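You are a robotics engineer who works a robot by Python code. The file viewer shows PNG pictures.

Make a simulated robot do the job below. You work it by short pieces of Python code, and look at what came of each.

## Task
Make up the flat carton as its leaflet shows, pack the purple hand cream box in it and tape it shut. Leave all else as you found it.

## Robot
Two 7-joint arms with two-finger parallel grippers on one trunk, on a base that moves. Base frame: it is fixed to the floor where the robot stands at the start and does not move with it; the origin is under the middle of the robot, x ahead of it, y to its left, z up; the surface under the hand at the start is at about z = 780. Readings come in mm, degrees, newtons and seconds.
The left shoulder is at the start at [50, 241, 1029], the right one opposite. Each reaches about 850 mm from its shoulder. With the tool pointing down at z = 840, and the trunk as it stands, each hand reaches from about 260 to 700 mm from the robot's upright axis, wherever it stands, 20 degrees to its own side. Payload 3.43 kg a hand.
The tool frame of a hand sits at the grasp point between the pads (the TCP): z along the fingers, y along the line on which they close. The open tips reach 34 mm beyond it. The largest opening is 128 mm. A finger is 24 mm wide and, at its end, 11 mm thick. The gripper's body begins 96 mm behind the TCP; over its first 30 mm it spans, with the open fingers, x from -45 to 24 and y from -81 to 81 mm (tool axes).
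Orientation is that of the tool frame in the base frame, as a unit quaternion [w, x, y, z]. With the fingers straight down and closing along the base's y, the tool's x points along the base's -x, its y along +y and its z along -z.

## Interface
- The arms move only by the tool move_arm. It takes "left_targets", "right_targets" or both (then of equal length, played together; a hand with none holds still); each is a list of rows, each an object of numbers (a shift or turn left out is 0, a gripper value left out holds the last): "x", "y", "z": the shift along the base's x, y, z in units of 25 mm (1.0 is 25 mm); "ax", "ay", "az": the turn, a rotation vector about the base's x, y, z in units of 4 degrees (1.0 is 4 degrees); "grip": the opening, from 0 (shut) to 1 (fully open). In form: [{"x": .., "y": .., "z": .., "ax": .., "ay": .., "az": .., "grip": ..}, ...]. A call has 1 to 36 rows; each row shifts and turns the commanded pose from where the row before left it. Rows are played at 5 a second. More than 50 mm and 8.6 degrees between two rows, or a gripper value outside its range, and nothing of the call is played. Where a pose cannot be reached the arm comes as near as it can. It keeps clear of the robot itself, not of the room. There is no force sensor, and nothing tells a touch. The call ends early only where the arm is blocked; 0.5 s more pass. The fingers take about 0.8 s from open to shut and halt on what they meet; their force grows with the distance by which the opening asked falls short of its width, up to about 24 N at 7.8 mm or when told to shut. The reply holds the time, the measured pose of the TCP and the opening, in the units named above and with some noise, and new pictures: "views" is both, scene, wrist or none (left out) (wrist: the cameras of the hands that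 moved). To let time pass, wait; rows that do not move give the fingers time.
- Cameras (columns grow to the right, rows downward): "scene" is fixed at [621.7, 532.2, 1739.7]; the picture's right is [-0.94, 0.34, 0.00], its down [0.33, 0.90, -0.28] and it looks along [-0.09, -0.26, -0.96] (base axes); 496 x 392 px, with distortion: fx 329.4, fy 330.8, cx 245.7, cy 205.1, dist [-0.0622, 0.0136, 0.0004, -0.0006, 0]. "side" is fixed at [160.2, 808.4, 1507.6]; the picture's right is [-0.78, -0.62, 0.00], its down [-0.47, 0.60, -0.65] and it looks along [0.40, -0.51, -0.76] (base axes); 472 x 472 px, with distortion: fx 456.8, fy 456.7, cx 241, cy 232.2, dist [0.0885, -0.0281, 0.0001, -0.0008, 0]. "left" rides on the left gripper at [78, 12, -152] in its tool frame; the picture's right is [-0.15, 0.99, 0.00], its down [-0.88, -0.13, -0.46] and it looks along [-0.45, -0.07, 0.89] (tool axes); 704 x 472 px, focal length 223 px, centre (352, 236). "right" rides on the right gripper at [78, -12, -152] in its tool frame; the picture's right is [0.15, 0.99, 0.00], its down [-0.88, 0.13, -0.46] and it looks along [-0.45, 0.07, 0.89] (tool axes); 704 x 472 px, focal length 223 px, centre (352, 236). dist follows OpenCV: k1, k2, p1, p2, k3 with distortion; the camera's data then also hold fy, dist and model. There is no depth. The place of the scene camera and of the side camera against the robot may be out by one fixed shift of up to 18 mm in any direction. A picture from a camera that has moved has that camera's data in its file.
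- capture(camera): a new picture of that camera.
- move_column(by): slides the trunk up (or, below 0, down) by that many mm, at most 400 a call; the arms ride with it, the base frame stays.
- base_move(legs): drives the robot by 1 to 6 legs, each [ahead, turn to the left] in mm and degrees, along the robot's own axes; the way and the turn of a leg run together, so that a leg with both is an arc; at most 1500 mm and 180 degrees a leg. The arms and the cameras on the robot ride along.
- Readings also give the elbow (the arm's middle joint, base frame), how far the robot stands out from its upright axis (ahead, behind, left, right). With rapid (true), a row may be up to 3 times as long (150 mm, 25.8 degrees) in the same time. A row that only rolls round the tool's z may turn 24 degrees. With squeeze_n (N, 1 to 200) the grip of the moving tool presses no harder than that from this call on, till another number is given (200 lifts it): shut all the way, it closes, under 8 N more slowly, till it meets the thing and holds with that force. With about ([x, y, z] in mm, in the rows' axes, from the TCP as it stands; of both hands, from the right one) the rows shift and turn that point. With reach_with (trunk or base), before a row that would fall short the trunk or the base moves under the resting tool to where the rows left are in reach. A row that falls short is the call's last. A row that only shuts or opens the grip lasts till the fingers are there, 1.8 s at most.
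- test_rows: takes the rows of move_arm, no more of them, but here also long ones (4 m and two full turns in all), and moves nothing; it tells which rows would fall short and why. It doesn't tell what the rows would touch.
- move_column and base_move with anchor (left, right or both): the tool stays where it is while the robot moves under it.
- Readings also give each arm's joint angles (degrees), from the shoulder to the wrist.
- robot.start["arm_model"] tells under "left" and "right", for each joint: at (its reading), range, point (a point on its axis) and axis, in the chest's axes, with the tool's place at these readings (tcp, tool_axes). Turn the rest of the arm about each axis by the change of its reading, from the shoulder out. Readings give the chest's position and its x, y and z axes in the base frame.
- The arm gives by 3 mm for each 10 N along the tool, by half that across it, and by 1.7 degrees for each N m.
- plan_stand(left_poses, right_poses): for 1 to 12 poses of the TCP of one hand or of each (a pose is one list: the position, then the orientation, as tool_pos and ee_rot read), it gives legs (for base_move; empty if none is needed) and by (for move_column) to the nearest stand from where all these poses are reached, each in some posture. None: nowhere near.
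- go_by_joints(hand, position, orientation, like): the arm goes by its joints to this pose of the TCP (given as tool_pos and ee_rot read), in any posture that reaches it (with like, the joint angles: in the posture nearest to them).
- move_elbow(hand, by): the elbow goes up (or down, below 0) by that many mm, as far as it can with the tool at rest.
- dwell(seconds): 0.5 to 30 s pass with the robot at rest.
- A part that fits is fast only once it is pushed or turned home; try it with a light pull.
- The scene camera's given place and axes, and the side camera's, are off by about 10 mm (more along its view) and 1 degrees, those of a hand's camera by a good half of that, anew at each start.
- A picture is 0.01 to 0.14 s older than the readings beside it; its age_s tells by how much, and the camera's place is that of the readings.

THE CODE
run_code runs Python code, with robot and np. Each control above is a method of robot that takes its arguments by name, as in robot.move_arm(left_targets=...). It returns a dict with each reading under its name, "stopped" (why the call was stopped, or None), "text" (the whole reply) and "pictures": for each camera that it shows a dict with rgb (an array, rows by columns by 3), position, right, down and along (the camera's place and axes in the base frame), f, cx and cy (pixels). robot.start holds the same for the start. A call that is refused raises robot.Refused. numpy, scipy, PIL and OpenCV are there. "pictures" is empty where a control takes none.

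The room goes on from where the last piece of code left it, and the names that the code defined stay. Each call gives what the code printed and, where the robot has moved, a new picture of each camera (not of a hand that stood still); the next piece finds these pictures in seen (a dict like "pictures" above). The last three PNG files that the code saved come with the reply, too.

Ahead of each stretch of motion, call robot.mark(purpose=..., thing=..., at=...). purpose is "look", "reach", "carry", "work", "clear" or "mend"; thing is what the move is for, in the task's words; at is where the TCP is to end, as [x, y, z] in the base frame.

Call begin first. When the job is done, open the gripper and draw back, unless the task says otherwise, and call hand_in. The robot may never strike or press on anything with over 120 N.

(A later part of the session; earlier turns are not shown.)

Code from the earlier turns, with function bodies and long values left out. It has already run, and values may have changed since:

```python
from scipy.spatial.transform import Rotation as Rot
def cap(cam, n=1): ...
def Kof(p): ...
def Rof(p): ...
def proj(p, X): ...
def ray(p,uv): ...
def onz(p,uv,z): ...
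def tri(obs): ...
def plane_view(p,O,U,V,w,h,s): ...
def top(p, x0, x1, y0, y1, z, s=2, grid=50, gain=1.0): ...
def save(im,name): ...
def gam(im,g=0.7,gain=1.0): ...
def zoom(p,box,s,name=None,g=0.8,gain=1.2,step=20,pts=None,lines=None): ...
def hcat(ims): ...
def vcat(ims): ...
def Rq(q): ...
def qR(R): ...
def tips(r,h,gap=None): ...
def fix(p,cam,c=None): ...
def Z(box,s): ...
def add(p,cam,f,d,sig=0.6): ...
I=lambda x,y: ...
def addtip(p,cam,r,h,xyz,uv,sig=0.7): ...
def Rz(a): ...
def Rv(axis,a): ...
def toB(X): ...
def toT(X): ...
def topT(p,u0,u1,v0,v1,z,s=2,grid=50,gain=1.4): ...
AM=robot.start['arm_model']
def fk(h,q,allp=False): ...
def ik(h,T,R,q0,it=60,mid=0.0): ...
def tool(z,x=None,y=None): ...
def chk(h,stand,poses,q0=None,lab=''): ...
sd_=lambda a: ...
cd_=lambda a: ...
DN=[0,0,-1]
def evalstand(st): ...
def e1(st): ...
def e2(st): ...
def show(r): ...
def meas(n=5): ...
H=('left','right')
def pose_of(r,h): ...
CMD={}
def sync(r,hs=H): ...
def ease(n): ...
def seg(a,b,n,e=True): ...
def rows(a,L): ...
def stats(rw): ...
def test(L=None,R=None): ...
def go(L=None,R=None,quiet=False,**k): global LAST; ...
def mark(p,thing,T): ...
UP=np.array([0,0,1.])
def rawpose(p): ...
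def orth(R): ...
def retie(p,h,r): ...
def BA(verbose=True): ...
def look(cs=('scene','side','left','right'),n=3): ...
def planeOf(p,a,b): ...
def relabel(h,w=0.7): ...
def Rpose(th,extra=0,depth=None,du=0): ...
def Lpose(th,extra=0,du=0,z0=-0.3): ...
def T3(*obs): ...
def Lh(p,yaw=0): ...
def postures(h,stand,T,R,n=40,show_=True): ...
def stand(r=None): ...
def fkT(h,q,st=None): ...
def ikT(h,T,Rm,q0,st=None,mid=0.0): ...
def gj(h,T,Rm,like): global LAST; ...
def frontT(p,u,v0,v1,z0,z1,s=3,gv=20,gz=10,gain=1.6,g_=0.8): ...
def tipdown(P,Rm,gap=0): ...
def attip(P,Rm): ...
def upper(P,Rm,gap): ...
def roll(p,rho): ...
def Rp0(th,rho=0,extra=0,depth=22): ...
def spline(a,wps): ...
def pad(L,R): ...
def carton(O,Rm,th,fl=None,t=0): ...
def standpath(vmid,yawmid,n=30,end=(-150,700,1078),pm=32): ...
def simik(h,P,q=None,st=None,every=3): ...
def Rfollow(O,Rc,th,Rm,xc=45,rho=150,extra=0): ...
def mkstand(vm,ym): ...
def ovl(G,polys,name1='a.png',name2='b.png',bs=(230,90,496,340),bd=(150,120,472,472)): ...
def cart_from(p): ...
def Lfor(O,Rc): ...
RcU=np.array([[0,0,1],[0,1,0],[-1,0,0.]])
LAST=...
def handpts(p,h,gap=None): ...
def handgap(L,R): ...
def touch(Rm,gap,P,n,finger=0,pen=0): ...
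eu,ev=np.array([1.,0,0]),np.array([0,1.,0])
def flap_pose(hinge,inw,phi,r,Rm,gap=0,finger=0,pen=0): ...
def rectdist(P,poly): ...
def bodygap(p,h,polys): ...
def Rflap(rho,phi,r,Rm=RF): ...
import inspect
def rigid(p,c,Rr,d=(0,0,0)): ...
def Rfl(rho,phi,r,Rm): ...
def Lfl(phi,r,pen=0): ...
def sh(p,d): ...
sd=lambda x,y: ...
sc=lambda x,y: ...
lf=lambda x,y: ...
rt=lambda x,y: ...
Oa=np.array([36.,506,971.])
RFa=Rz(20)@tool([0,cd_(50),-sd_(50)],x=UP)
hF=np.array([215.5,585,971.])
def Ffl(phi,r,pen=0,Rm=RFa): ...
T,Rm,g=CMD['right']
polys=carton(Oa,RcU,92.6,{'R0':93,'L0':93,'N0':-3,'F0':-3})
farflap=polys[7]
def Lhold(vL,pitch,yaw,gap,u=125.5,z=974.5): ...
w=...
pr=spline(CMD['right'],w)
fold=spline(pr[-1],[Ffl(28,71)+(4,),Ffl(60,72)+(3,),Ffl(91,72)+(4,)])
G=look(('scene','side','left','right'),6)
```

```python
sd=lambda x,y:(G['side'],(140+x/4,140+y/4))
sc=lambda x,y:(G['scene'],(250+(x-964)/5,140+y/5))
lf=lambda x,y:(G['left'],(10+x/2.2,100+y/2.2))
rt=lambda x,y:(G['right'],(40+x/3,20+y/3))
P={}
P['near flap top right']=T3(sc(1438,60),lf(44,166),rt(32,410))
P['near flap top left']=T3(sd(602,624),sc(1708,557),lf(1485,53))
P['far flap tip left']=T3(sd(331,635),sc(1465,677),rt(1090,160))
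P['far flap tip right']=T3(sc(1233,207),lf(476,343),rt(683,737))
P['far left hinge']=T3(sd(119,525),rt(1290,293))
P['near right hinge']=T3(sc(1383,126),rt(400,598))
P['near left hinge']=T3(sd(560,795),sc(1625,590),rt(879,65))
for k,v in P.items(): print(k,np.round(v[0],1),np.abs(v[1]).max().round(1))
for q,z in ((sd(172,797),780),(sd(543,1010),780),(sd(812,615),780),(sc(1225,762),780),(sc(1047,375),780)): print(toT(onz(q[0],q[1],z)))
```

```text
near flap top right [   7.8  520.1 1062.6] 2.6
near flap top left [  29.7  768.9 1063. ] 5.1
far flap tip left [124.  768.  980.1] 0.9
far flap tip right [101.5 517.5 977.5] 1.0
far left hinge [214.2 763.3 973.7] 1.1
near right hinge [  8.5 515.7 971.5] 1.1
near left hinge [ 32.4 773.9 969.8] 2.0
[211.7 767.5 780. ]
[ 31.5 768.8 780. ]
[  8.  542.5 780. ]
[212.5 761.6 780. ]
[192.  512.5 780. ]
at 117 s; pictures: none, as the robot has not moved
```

```python
Oa=np.array([11.,516.5,971.]); YW=-5.1; Ry=Rz(YW); eu1=Ry@eu; ev1=Ry@ev
GAPL=72; RELY=-20
def LR(pitch,yaw): return Rz(yaw)@tool([cd_(pitch),0,-sd_(pitch)],x=DN)
def Nfl(phi,pitch,rc=85,vv=32,off=0,Oc=None,yw=None):
    Oc=Oa if Oc is None else Oc; yw=YW if yw is None else yw
    e1,e2=Rz(yw)@eu,Rz(yw)@ev
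    Rm=LR(pitch,yw+RELY); d=UP*cd_(phi)+e1*sd_(phi); n=-e1*cd_(phi)+UP*sd_(phi)
    k=min(12,(90-rc)/max(cd_(pitch-phi),.1))*sd_(pitch-phi) if phi<pitch else 11.5*sd_(phi-pitch)
    c=Oc+e2*vv+d*rc+n*(3+k+off)
    return (c-Rm@np.array([0,-(GAPL/2+5),34.]),Rm,GAPL/128)
T,Rm,g=CMD['left']
pre=Nfl(-3,62,84,off=8)
w=[(T+[-6,0,55],Rm,0.85,3),(np.array([55,638,1118.]),Rz(-6)@LR(84,0),0.65,4),(pre[0]+[-2,6,34],LR(66,YW+RELY+4),GAPL/128,5),pre+(3,)]
pl=spline(CMD['left'],w)
fold=spline(pre,[Nfl(0,62,84)+(2,),Nfl(28,58,84)+(4,),Nfl(58,50,84)+(4,),Nfl(80,42,84)+(3,),Nfl(90,38,84,off=-4)+(3,)])
polys=carton(Oa,Ry@RcU,92,{'R0':93,'L0':93,'N0':-2,'F0':87}); nearflap=polys[1]
for p in pl+fold[:2]:
    Pn,nf=handpts(p,'left'); print(np.round(p[0]),round(rectdist(Pn[:nf//2],nearflap).min()),round(rectdist(Pn[nf//2:nf],nearflap).min()),round(rectdist(Pn[nf:],nearflap).min()))
print([np.round(p[0]) for p in fold]); print(handgap(pl+fold,None)); print(test(pl+fold,None))
p=fold[-1]
for s in (-1,1): q=p[0]+p[1]@np.array([11.5,s*(GAPL/2+5),34]); print(q,(q-Oa)@Ry)
```

```text
[  84.  651. 1015.] 54 42 59
[  82.  651. 1035.] 53 41 77
[  79.  651. 1055.] 50 40 94
[  75.  650. 1074.] 47 38 112
[  70.  647. 1095.] 42 36 130
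[  63.  643. 1111.] 38 36 145
[  55.  638. 1118.] 35 36 150
[  43.  632. 1118.] 26 30 148
[  26.  623. 1118.] 21 23 147
[   8.  614. 1118.] 25 21 148
[  -6.  606. 1118.] 31 23 149
[ -11.  601. 1118.] 33 24 149
[ -11.  598. 1110.] 27 15 139
[ -10.  596. 1095.] 15 4 124
[  -9.  595. 1084.] 11 2 113
[  -4.  594. 1084.] 6 1 111
[   3.  593. 1085.] 1 1 108
[array([  -4.,  594., 1084.]), array([   3.,  593., 1085.]), array([  13.,  593., 1084.]), array([  25.,  592., 1083.]), array([  38.,  591., 1080.]), array([  49.,  590., 1077.]), array([  58.,  590., 1072.]), array([  67.,  589., 1064.]), array([  74.,  589., 1055.]), array([  80.,  589., 1045.]), array([  84.,  589., 1036.]), array([  87.,  589., 1027.]), array([  89.,  589., 1018.]), array([  90.,  589., 1011.]), array([  90.,  589., 1004.]), array([  91.,  589., 1000.])]
[ 35  29  30  30  31  45  59  76  94  99 105 108 107 109 111 106  99  91  82  73  67  63  56  47  40  33  26  22  18  15  14]
left 31 max 22 mm 5.7 deg
every row is in reach
True
[ 91.1 543.9 970. ] [77.3 34.4 -1. ]
[125.9 618.2 970. ] [105.4 111.5  -1. ]
at 117 s; pictures: scene, side
```

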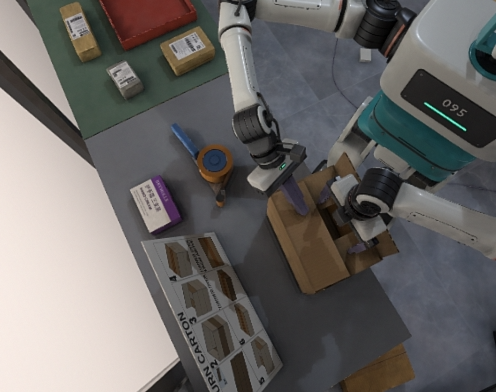

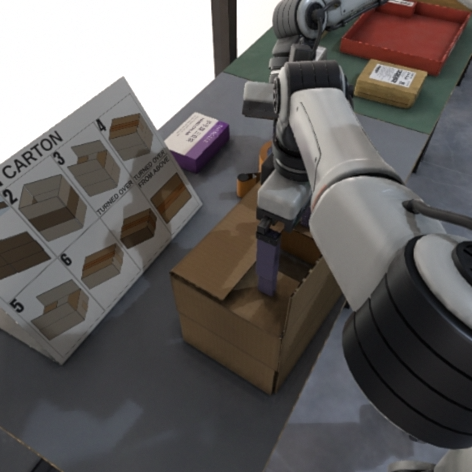

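```python
pre=Nfl(-2,58,87); pre=sh(pre,(-2,0,5))
w=[(T+[-6,0,55],Rm,0.85,3),(np.array([55,638,1118.]),Rz(-6)@LR(84,0),0.65,4),(pre[0]+[0,6,28],LR(62,YW+RELY+3),GAPL/128,5),pre+(3,)]
pl=spline(CMD['left'],w)
for p in pl[-8:]:
    Pn,nf=handpts(p,'left'); print(np.round(p[0]),round(rectdist(Pn[:nf//2],nearflap).min()),round(rectdist(Pn[nf//2:nf],nearflap).min()))
pr=seg(CMD['right'],sh(CMD['right'],(0,0,-2.5)),2)
if test(pl,pr):
    mark('reach','near long flap of the carton',pl[-1][0])
    r=go(pl,pr)
    G=look(('scene','side','left','right'),3)
    ovl(G,carton(Oa,Ry@RcU,92,{'R0':90,'L0':90,'N0':-2,'F0':89}))
```

```text
[  45.  632. 1119.] 28 32
[  31.  623. 1119.] 23 27
[  17.  613. 1119.] 23 23
[   6.  605. 1119.] 28 23
[   2.  600. 1119.] 30 23
[   2.  597. 1113.] 24 17
[   2.  595. 1100.] 13 7
[   2.  594. 1091.] 8 4
left 15 max 21 mm 6.8 deg
right 15 max 1 mm 0.0 deg
every row is in reach
t 120.4 stopped None
left T [   0.1  592.1 1090.8] z [0.48, -0.22, -0.85] x [-0.77, 0.36, -0.53] gap 73.1 q [ 124   20  -92  130  -89   63 -112] el [-165.7  938.8 1340.8]
right T [ 149.9  563.8 1007.3] z [-0.22, 0.61, -0.77] x [-0.27, 0.72, 0.64] gap 0.0 q [ 100   60 -100  109  -58   57  -48] el [  87.5  145.5 1203.9]
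base [-308.8  516.9 1179.5] hd 22.9
left meas-cmd [-1.6 -2.  -0.7] [ 0.1  0.1 -0.1] gap 73.1
right meas-cmd [-0.9 -0.6  3.4] [ 0.2 -0.4  0. ] gap 0.0
at 120 s; pictures: scene, right, left, side, a.png, b.png
```

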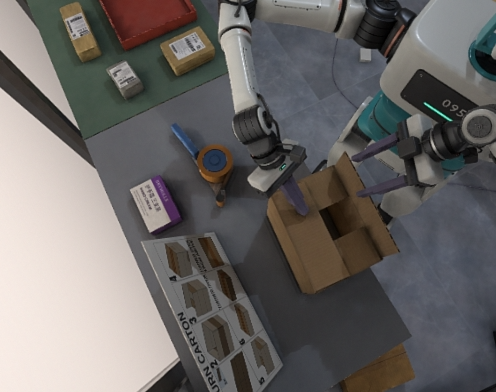

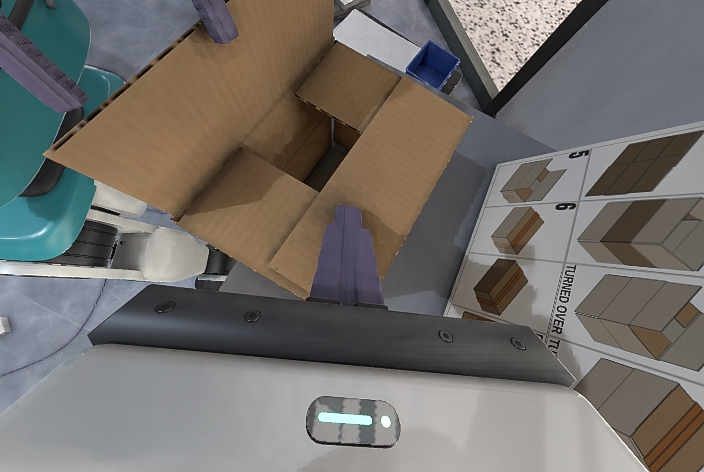

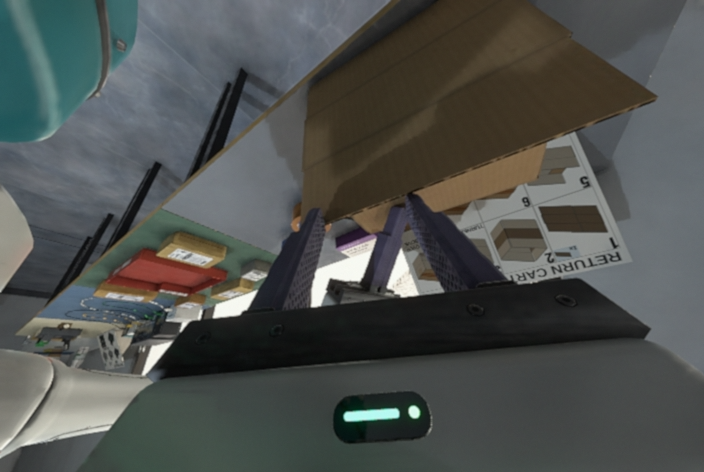

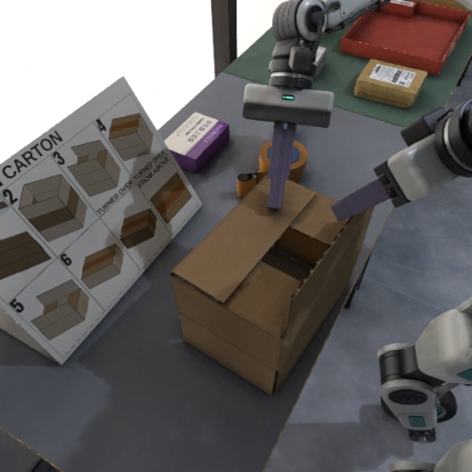

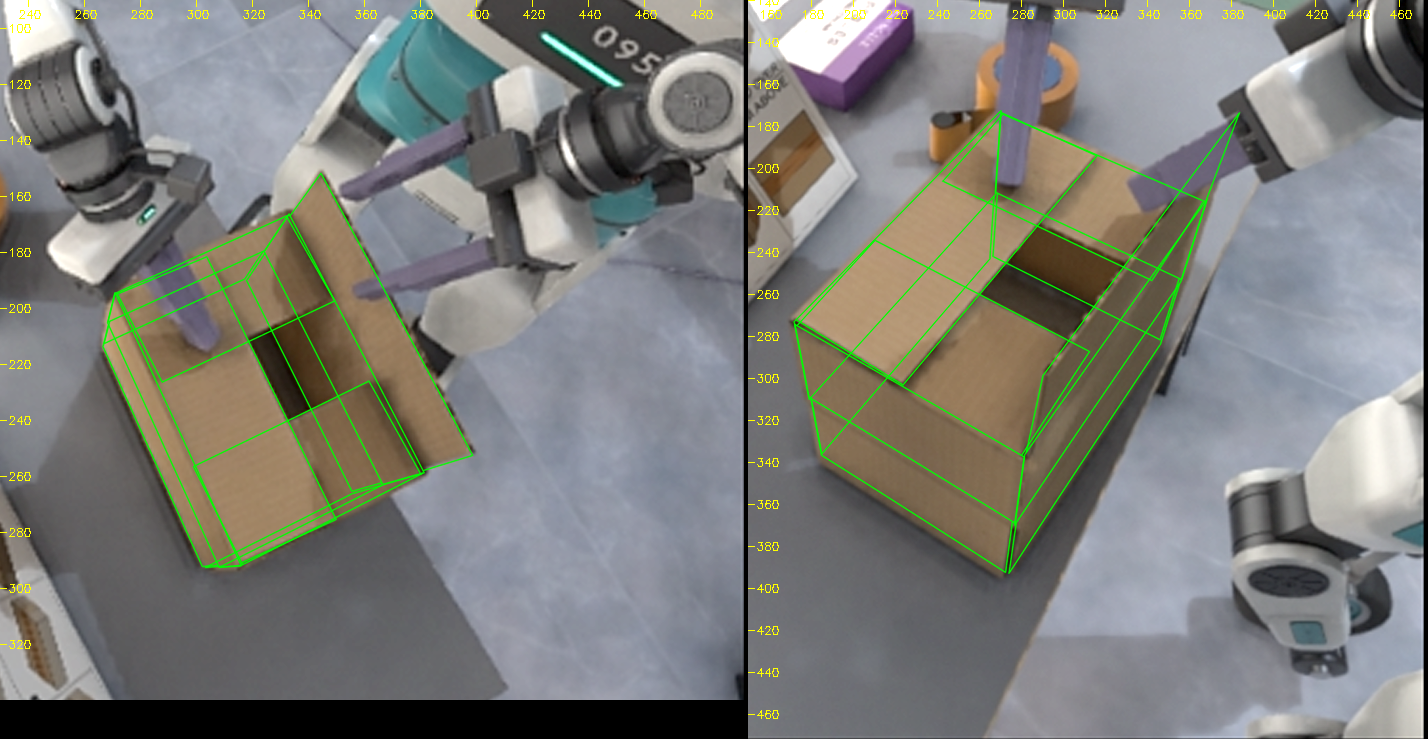

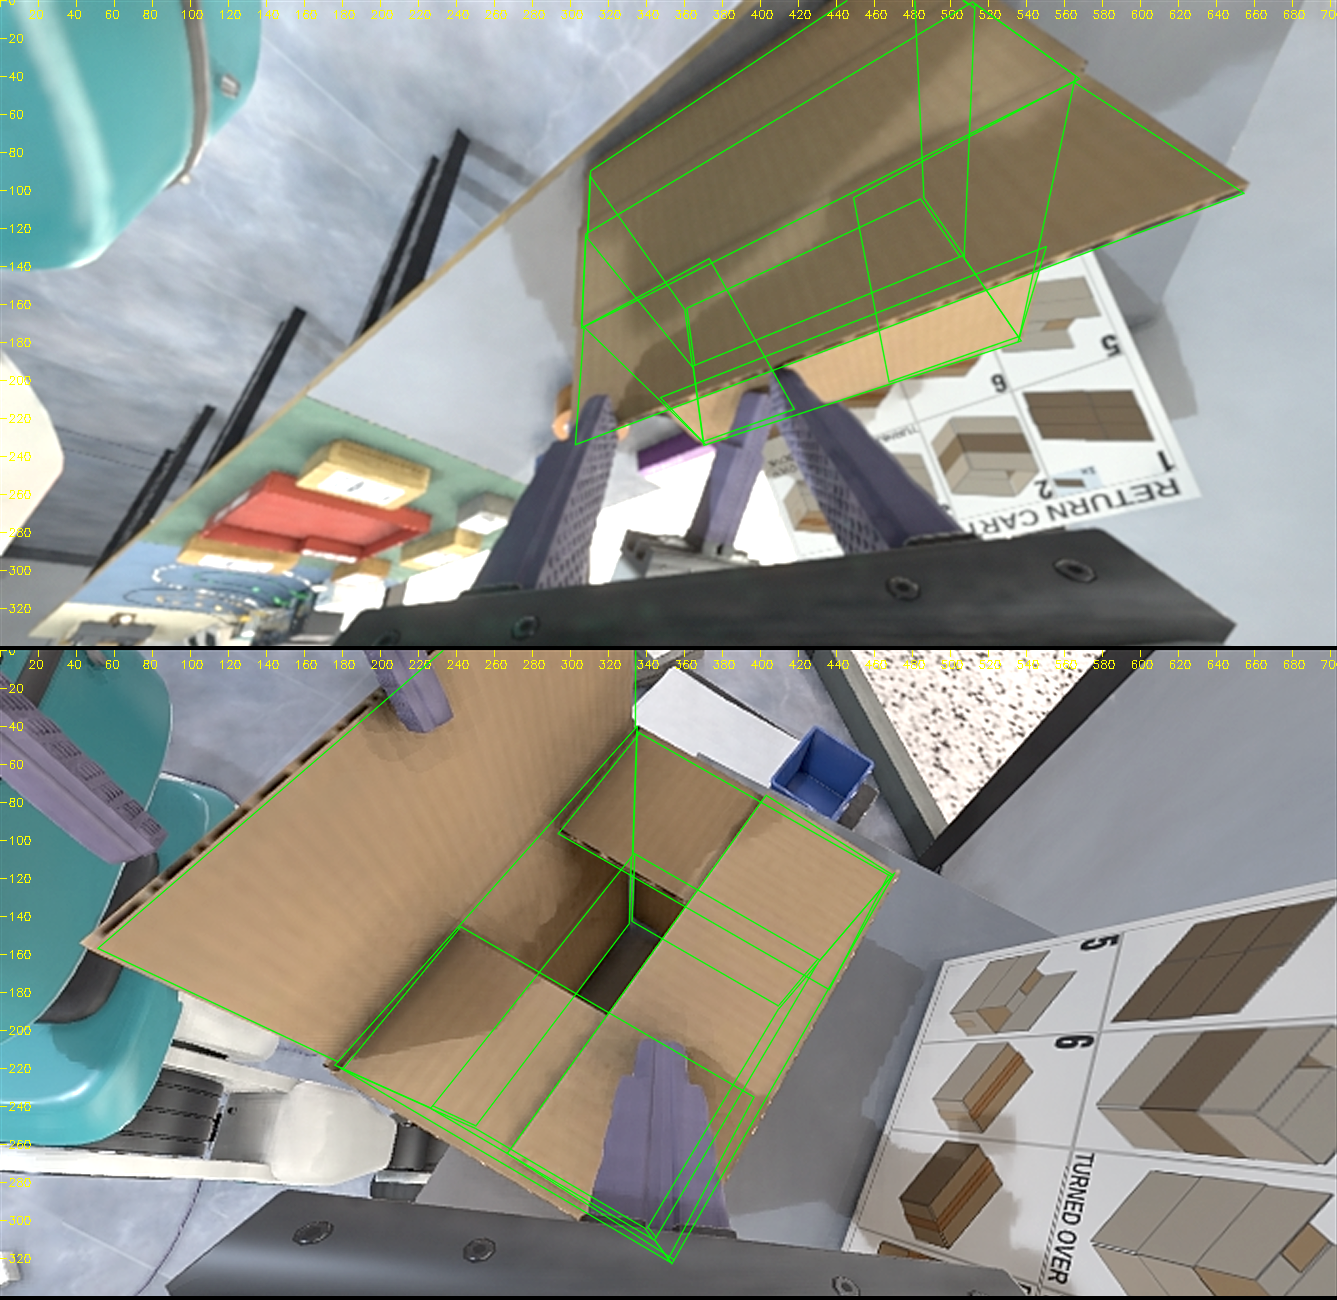

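```python
fold=spline(CMD['left'],[Nfl(0,58,85)+(2,),Nfl(28,56,85)+(4,),Nfl(58,49,85)+(4,),Nfl(80,42,85)+(3,),Nfl(90,38,85,off=-4)+(3,)])
if test(fold,None):
    mark('work','near long flap of the carton',fold[-1][0])
    r=go(fold,None)
    G=look(('scene','side','left','right'),3)
    ovl(G,carton(Oa,Ry@RcU,92,{'R0':90,'L0':90,'N0':90,'F0':90}))
```

```text
left 16 max 14 mm 2.5 deg
every row is in reach
t 123.9 stopped None
left T [  91.6  587.7 1003.9] z [0.71, -0.34, -0.61] x [-0.55, 0.26, -0.79] gap 73.1 q [ 102   20 -107  129 -144   56  -94] el [-121.8  951.3 1236.8]
right T [ 149.7  564.2 1006.9] z [-0.21, 0.6, -0.77] x [-0.27, 0.72, 0.64] gap 0.0 q [ 100   60 -100  109  -58   57  -48] el [  86.2  144.8 1204.6]
base [-308.7  516.9 1179.4] hd 22.9
left meas-cmd [-0.1 -1.6  3.9] [-0.6 -0.2 -0.3] gap 73.1
right meas-cmd [-1.1 -0.3  3. ] [ 0.1 -0.5  0.1] gap 0.0
at 124 s; pictures: scene, left, side, a.png, b.png
```

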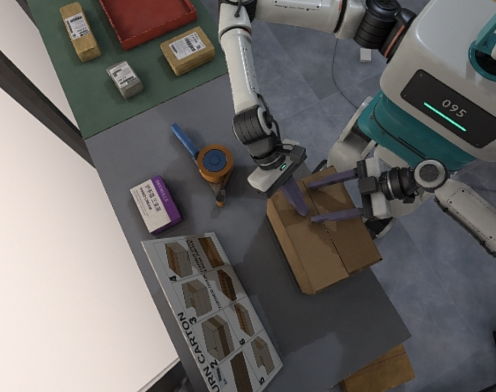

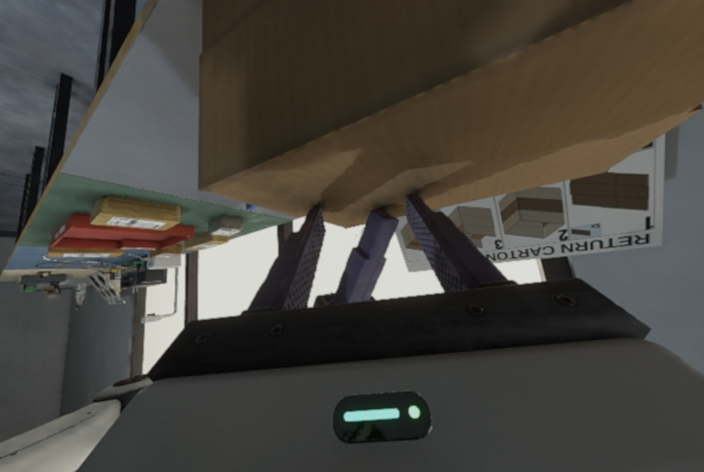

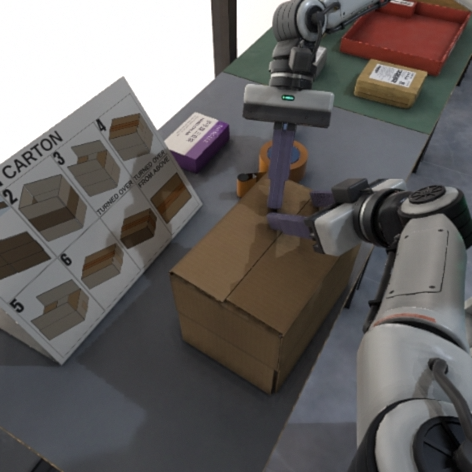

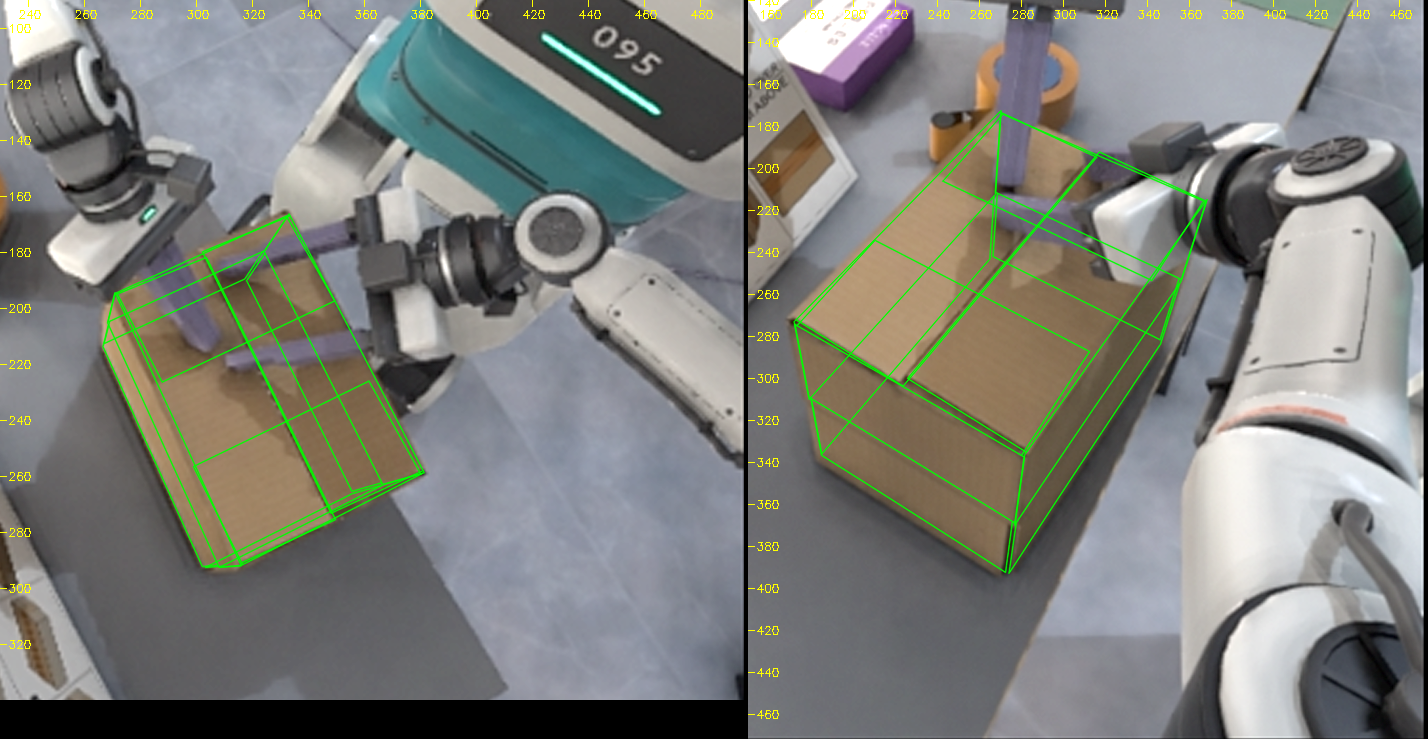

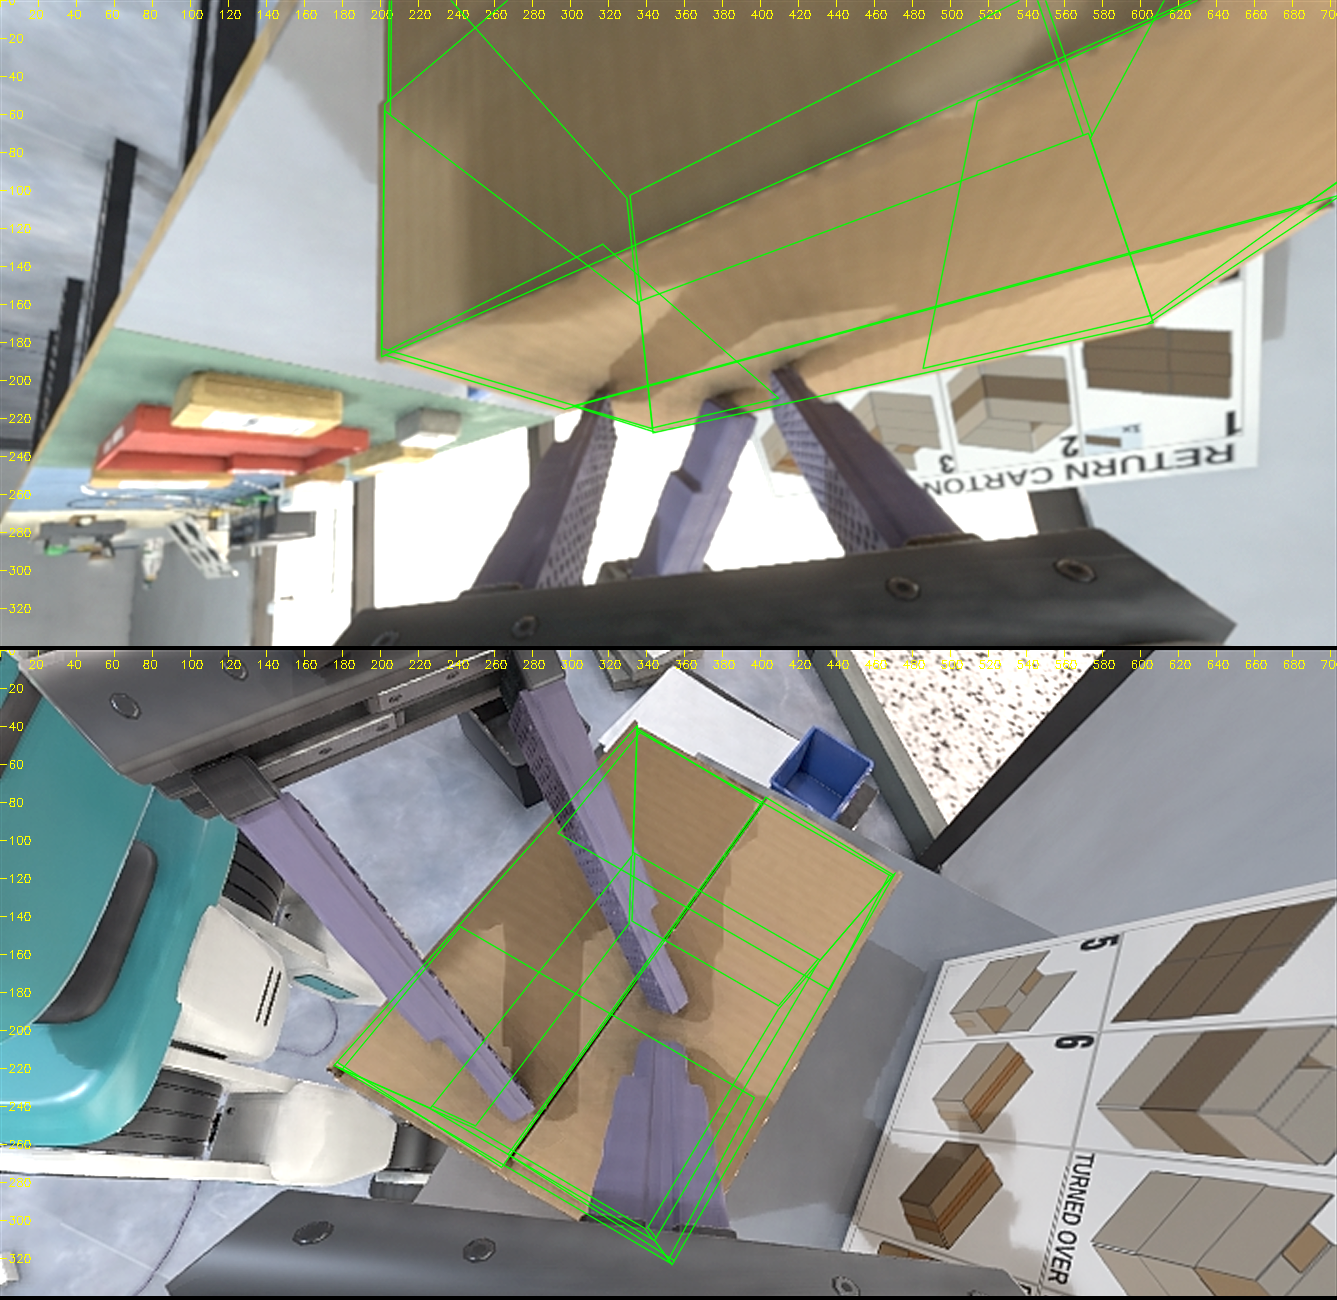

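```python
ga=np.array([23,-118,0.]); ga/=np.linalg.norm(ga); gb=np.cross(UP,ga); GT=np.c_[ga,gb,UP]   # gun axes on the table
groll=np.array([296.5,413.4,811.])
AL=35
Rg=tool([-cd_(AL),0,-sd_(AL)],x=[0,0,1.])     # tool in gun axes
Tg=np.array([206,-42,4.5])
def Rgun(P,Gm,g=0.0): return (np.array(P,float)+Gm@Tg,Gm@Rg,g)
def Gphi(phi,yw=None):
    yw=YW if yw is None else yw
    a=np.array([0,-sd_(phi),cd_(phi)]); b=np.array([0,-cd_(phi),-sd_(phi)]); return Rz(yw)@np.c_[a,b,eu]
def Cc(u,v,z): return Oa+Ry@np.array([u,v,z],float)
grasp=Rgun(groll,GT,0.42); print(grasp[0],np.round(grasp[1],2))
pre=sh(grasp,-45*grasp[1][:,2]+[0,0,45])
T,Rm,g=CMD['right']
p1=spline(CMD['right'],[(T+[14,-28,30],Rm,0.1,3),(np.array([235,400,1020.]),seg(CMD['right'],pre,2,False)[0][1],0.42,6),pre+(8,)])
p2=seg(pre,grasp,4)
mid=seg((np.zeros(3),GT,0),(np.zeros(3),Gphi(20),0),10,False)
p3=spline(grasp,[Rgun(groll+[0,0,50],GT)+(3,),Rgun([290,440,930],mid[3][1])+(6,),Rgun([245,610,1010],mid[8][1])+(7,),Rgun([165,795,1000],Gphi(20))+(7,),Rgun(Cc(90,275,-55),Gphi(18))+(5,)])
p4=seg(p3[-1],Rgun(Cc(90,272,15),Gphi(18)),3); p4+=seg(p4[-1],Rgun(Cc(90,160,15),Gphi(25)),3); p4+=seg(p4[-1],Rgun(Cc(90,-15,15),Gphi(65)),6); p4+=seg(p4[-1],Rgun(Cc(90,-15,-78),Gphi(65)),3); p4+=seg(p4[-1],Rgun(Cc(90,-25,-78),Gphi(15)),6)
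print(test(None,p1+p2))
al=p1+p2+p3+p4
sub=al[2::3]
print(len(sub)); print(test(None,sub))
```

```text
[294.7 203.2 815.5] [[-0.1  1.  -0.2]
 [ 0.6  0.2  0.8]
 [ 0.8  0.  -0.6]]
right 21 max 42 mm 1.9 deg
right hand would fall short: row 16, 17 (row 16: the arm is stretched; short by 4.0 mm and 0.0 degrees; the last pose is in reach with the trunk moved by -50.0 mm; with reach_with the robot looks for a place from which the rows are in reach)
False
23
right 60 max 45 mm 7.4 deg
right hand would fall short: row 7, 8, 19, 20 (row 7: the arm is stretched; short by 43.0 mm and 1.0 degrees; another posture of the arm reaches the last pose; with reach_with the robot looks for a place from which the rows are in reach)
False
at 124 s; pictures: scene, side
```

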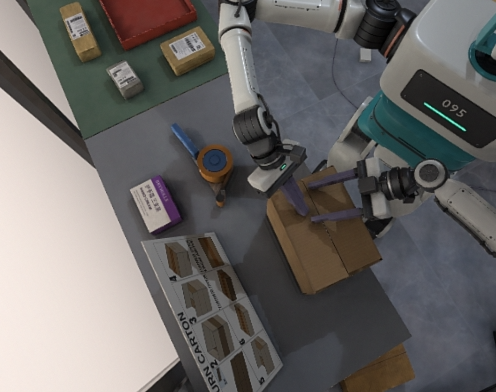

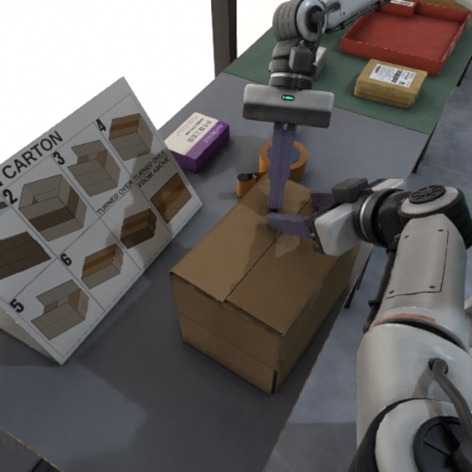

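```python
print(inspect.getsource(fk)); 
for h in H: print(h,{k:(np.round(v,1).tolist() if not isinstance(v,(str,dict)) else v) for k,v in AM[h].items()})
print(stand())
```

```text
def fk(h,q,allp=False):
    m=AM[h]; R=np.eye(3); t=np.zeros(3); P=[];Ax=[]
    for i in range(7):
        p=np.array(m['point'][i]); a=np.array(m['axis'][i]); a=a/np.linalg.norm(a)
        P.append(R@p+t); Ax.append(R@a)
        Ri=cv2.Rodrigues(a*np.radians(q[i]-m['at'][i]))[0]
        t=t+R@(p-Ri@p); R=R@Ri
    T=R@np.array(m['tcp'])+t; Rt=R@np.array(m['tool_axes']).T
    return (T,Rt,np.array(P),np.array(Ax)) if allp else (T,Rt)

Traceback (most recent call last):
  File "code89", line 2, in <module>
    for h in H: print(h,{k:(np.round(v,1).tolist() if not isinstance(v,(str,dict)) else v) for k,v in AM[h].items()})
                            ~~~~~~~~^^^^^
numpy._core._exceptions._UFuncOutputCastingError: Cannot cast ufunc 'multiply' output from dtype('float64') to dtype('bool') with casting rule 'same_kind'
at 124 s; pictures: none, as the robot has not moved
```

```python
m=AM['right']; print(m['range'])
T_,R_,P_,A_=fk('right',m['at'],True); print(np.round(P_,1)); print(np.round(A_,2))
def isect(P,A):
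    M=sum(np.eye(3)-np.outer(a,a) for a in A); return np.linalg.solve(M,sum((np.eye(3)-np.outer(a,a))@p for p,a in zip(P,A)))
SH=isect(P_[:3],A_[:3]); WR=isect(P_[4:],A_[4:]); WRt=R_.T@(WR-T_); print(SH,WRt)
for q4 in (0,10,20,30,40,60):
    q=np.array(m['at'],float); q[3]=q4; T_,R_=fk('right',q); print(q4,np.linalg.norm(T_+R_@WRt-SH))
def reach(p,st,h='right'):
    s=SH*np.array([1,1 if h=='right' else -1,1]); S=Rz(st[2])@s+[st[0],st[1],st[3]]
    return np.linalg.norm(p[0]+p[1]@WRt-S)
for AL in (35,40,45,50):
    Rg=tool([-cd_(AL),0,-sd_(AL)],x=[0,0,1.])
    for st in ((-309,517,23,1180),(-309,517,23,1130),(-309,517,30,1150),(-309,517,35,1150)):
        print(AL,st,[int(reach(p,st)) for p in (Rgun(groll,GT),Rgun(Cc(90,285,15),Gphi(10)),Rgun(Cc(90,272,15),Gphi(20)),Rgun(Cc(90,-15,-78),Gphi(65)))])
```

```text
[[-66.0, 170.0], [-23.0, 147.0], [-147.0, 147.0], [2.0, 144.0], [-164.0, 164.0], [-115.0, 115.0], [-172.0, 172.0]]
[[  50.  -176.7    0. ]
 [  50.  -241.1    0. ]
 [ 134.3 -264.9   31.3]
 [ 332.8 -302.3  113. ]
 [ 357.4 -220.3  160.8]
 [ 370.9  -36.1  247.5]
 [ 370.8  -36.1  192.5]]
[[ 0.  -1.   0. ]
 [ 0.3  0.  -0.9]
 [ 0.9 -0.3  0.3]
 [-0.4 -0.4  0.8]
 [ 0.1  0.9  0.4]
 [-1.   0.1  0. ]
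 [-0.   0.  -1. ]]
[  50.  -241.1    0. ] [  -0.   -0. -236.]
0 609.9880072640989
10 611.1562005142932
20 607.6743624259204
30 599.5690133743166
40 586.9018919422897
60 548.302325228764
35 (-309, 517, 23, 1180) [627, 648, 587, 423]
35 (-309, 517, 23, 1130) [610, 665, 605, 417]
35 (-309, 517, 30, 1150) [607, 630, 570, 406]
35 (-309, 517, 35, 1150) [603, 610, 550, 400]
40 (-309, 517, 23, 1180) [613, 656, 597, 436]
40 (-309, 517, 23, 1130) [598, 672, 614, 429]
40 (-309, 517, 30, 1150) [594, 637, 579, 417]
40 (-309, 517, 35, 1150) [589, 617, 559, 411]
45 (-309, 517, 23, 1180) [600, 663, 607, 448]
45 (-309, 517, 23, 1130) [585, 678, 622, 440]
45 (-309, 517, 30, 1150) [580, 643, 587, 428]
45 (-309, 517, 35, 1150) [575, 623, 567, 421]
50 (-309, 517, 23, 1180) [586, 670, 616, 459]
50 (-309, 517, 23, 1130) [572, 684, 630, 451]
50 (-309, 517, 30, 1150) [566, 649, 596, 438]
50 (-309, 517, 35, 1150) [561, 629, 575, 430]
at 124 s; pictures: none, as the robot has not moved
```

```python
print({k:v for k,v in LAST.items() if k not in ('text','pictures')})
AL=40; Rg=tool([-cd_(AL),0,-sd_(AL)],x=[0,0,1.])
for st in ((-309,517,35,1180),(-291,527,35,1180),(-291,527,33,1180),(-283,531,35,1180)):
    print(AL,st,[int(reach(p,st)) for p in (Rgun(groll,GT),Rgun(Cc(90,285,15),Gphi(10)),Rgun(Cc(90,272,15),Gphi(20)),Rgun(Cc(90,-15,-78),Gphi(65)))])
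st=(-287,529,35,1180)
qL=LAST['left_joint_angles'] if 'left_joint_angles' in LAST else [102,20,-107,129,-144,56,-94]
chk('left',st,[CMD['left'][:2],sh(CMD['left'],(-60,5,10))[:2]],qL)
chk('right',st,[p[:2] for p in (Rgun(groll,GT),Rgun([290,440,930],mid[3][1]),Rgun([245,610,1010],mid[8][1]),Rgun([165,795,1000],Gphi(20)),Rgun(Cc(90,275,-55),Gphi(18)),Rgun(Cc(90,160,15),Gphi(25)),Rgun(Cc(90,60,15),Gphi(45)),Rgun(Cc(90,-15,-78),Gphi(65)),Rgun(Cc(90,-25,-78),Gphi(15)))],[100,60,-100,109,-58,57,-48])
```

```text
{'stopped': None, 'time': 123.9, 'left_tool_pos': [376.4, 387.1, 1003.9], 'left_ee_rot': [0.437, 0.128, 0.888, -0.067], 'left_finger_gap': 73.1, 'left_joint angles': [102.0, 19.5, -106.7, 129.2, -144.4, 55.6, -94.5], 'left_elbow': [110.0, 713.9, 1236.8], 'right_tool_pos': [437.4, 372.7, 1006.9], 'right_ee_rot': [-0.292, 0.477, 0.81, 0.177], 'right_finger_gap': 0.0, 'right_joint angles': [99.5, 60.0, -100.0, 109.3, -58.0, 56.6, -47.7], 'right_elbow': [438.7, -51.4, 1204.6], "left joints allow a turn about the tool's z of": [130.0, -330.0], 'trunk travel left (down, up)': [-350.0, 51.0], 'robot x, y, heading': [-8.4, 256.0, 31.7], 'stands out': [504.0, 280.0, 392.0, 565.0], 'chest position': [-12.0, 255.9, 1179.4], 'chest axes': [[0.8497, 0.5273, 0.0007], [-0.5273, 0.8497, -0.0004], [-0.0008, -0.0001, 1.0]]}
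40 (-309, 517, 35, 1180) [599, 607, 548, 416]
40 (-291, 527, 35, 1180) [591, 588, 529, 406]
40 (-291, 527, 33, 1180) [592, 596, 537, 408]
40 (-283, 531, 35, 1180) [588, 580, 521, 401]
 left [  92.  589. 1000.] err 0 [  97    8 -102  124 -143   54 -102] elbow [-147.  952. 1214.]
 left [  32.  594. 1010.] err 0 [  97   12 -101  137 -145   63  -97] elbow [-160.  967. 1216.]
 right [295. 203. 816.] err 0 [  42   81  -96   38   -7   89 -137] elbow [ 101.  136. 1129.]
 right [ 227.  271. 1037.] err 0 [ 44 116 -56  93 -37  87 -49] elbow [  -6.   83. 1275.]
 right [ 224.  556. 1212.] err 0 [-36 137  36  70 -13 102  38] elbow [ 131.  280. 1362.]
 right [ 167.  764. 1208.] err 31 [-66 147  84  68 -31  88  76] elbow [ 183.  378. 1288.]
 right [ 127.  758. 1125.] err 15 [-66 147  73  79 -27  78  73] elbow [ 184.  378. 1285.]
 right [ 115.  619. 1190.] err 0 [-37 130  49  95 -13  83  62] elbow [ 136.  255. 1341.]
 right [ 100.  452. 1161.] err 0 [-18  81  46 114 -30  98  62] elbow [  72.  109. 1144.]
 right [  89.  325. 1018.] err 0 [-46  51  58 105 -40 114  20] elbow [ -64.   83. 1047.]
 right [ 102.  471. 1103.] err 0 [-23 105  32 112 -31  94  67] elbow [ 104.  147. 1259.]
at 124 s; pictures: none, as the robot has not moved
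```

```python
mark('reach','tape gun',grasp[0])
old={h:pose_of(LAST,h) for h in H}; oldc=dict(CMD)
r=robot.base_move(legs=[[25,12]],anchor='both'); LAST=r; show(r); print(r['text'][:300])
for h in H:
    T,Rm=pose_of(r,h); print(h,T-old[h][0],np.degrees(Rot.from_matrix(Rm@old[h][1].T).as_rotvec()))
G=look(('scene','side','left','right'),3)
ovl(G,carton(Oa,Ry@RcU,92,{'R0':90,'L0':90,'N0':90,'F0':90}))
```

```text
t 126.7 stopped None
left T [  90.3  586.7 1003.3] z [0.72, -0.34, -0.6] x [-0.54, 0.26, -0.8] gap 73.1 q [ 102    7 -105  124 -144   52  -97] el [-146.6  945.7 1235.5]
right T [ 149.3  564.9 1006.9] z [-0.22, 0.61, -0.76] x [-0.27, 0.72, 0.65] gap 0.0 q [ 101   85 -100  125  -63   58  -42] el [ 102.3  137.1 1185. ]
base [-288.4  529.4 1179. ] hd 35.0
time: 126.7
left_tool_pos: [375.3, 385.9, 1003.3]
left_ee_rot: [0.441, 0.13, 0.886, -0.064]
left_finger_gap: 73.1
left_joint angles: [101.6, 7.0, -105.1, 124.1, -144.0, 51.7, -96.7]
left_elbow: [86.4, 704.5, 1235.5]
right_tool_pos: [436.9, 373.4, 1006.9]
right_ee_rot: [-0.295, 0.477, 0.809, 0.178]
r
left [-1.3 -1.  -0.6] [ 0.2 -0.6 -0.1]
right [-0.4  0.8  0. ] [ 0.3  0.2 -0. ]
at 127 s; pictures: scene, side, a.png, b.png
```

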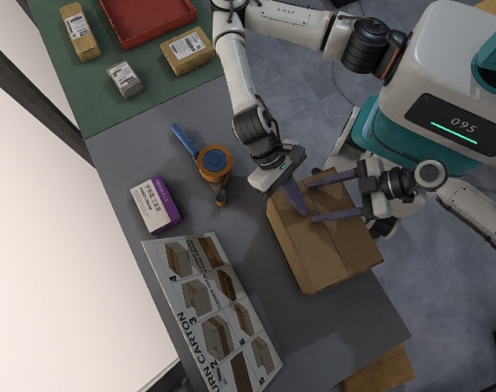

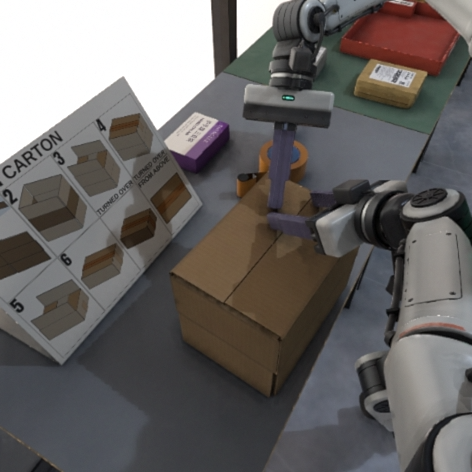

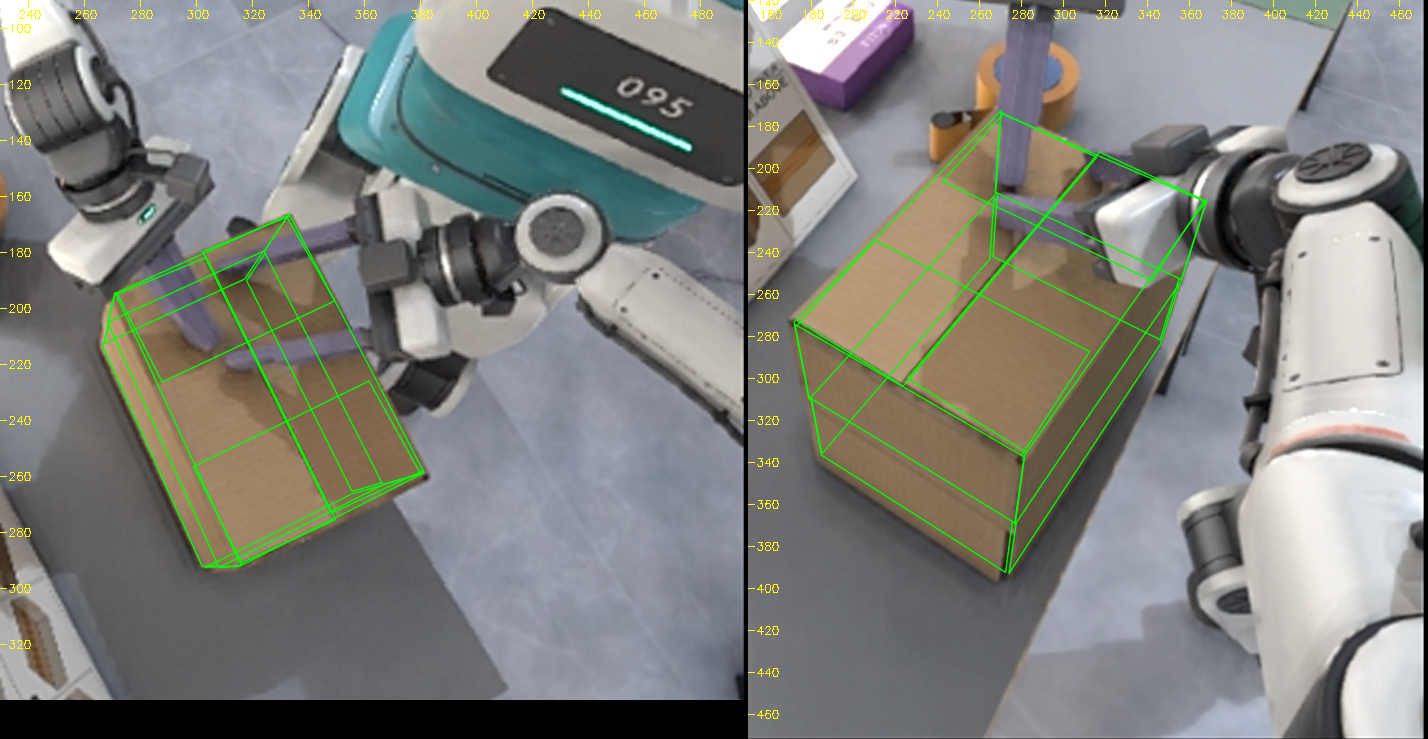

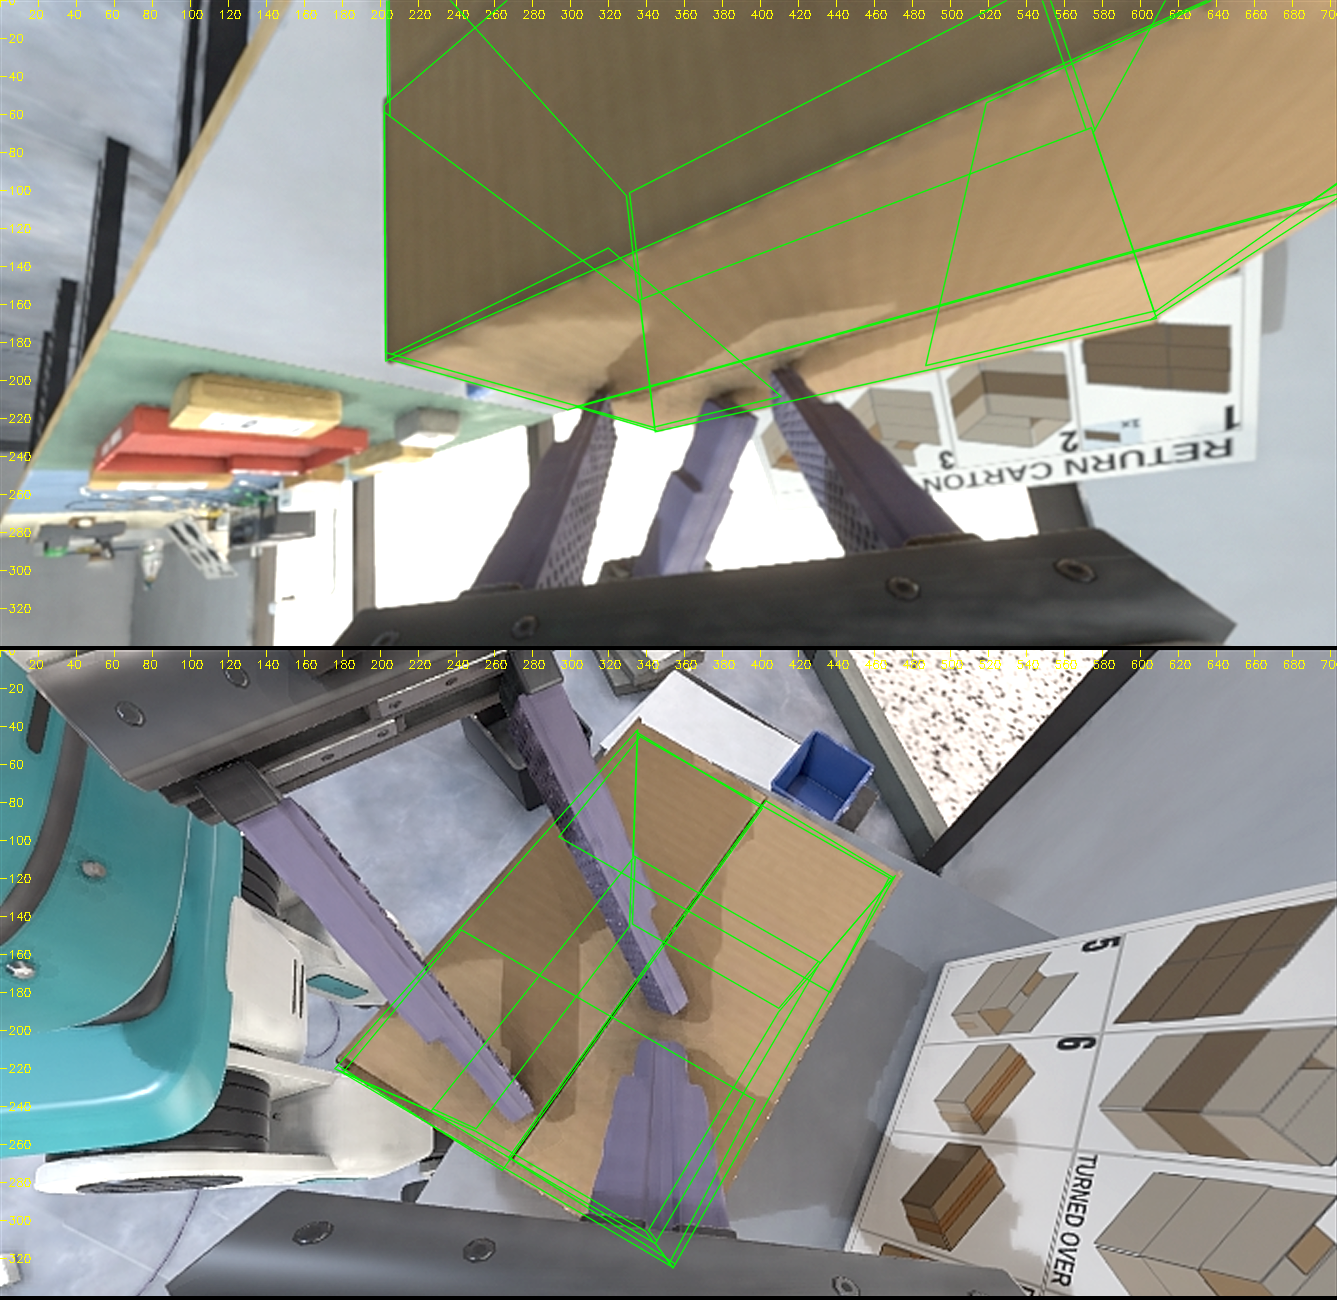

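```python
Oa=np.array([11.,519.,971.])
grasp=Rgun(groll,GT,0.42)
pre=sh(grasp,-20*grasp[1][:,2]+[0,0,60])
T,Rm,g=CMD['right']
p1=spline(CMD['right'],[(T+[14,-28,30],Rm,0.1,3),(np.array([235,400,1010.]),seg(CMD['right'],pre,2,False)[0][1],0.42,6),pre+(8,)])
p2=seg(pre,grasp,4)
p3=spline(grasp,[Rgun(groll+[0,0,50],GT)+(3,),Rgun([290,440,930],mid[3][1])+(6,),Rgun([245,610,1010],mid[8][1])+(7,),Rgun([165,795,1000],Gphi(20))+(7,),Rgun(Cc(90,275,-55),Gphi(18))+(5,)])
p4=seg(p3[-1],Rgun(Cc(90,272,15),Gphi(18)),3); p4+=seg(p4[-1],Rgun(Cc(90,160,15),Gphi(25)),3); p4+=seg(p4[-1],Rgun(Cc(90,-15,15),Gphi(65)),6); p4+=seg(p4[-1],Rgun(Cc(90,-15,-78),Gphi(65)),3); p4+=seg(p4[-1],Rgun(Cc(90,-25,-78),Gphi(15)),6)
print(test(None,p1+p2))
al=p1+p2+p3+p4
sub=al[1::2]
r=robot.test_rows(right_targets=rows(CMD['right'],sub)); print(len(sub),r['text'])
```

```text
right 21 max 38 mm 1.5 deg
every row is in reach
True
35 every row is in reach
at 127 s; pictures: scene, side
```

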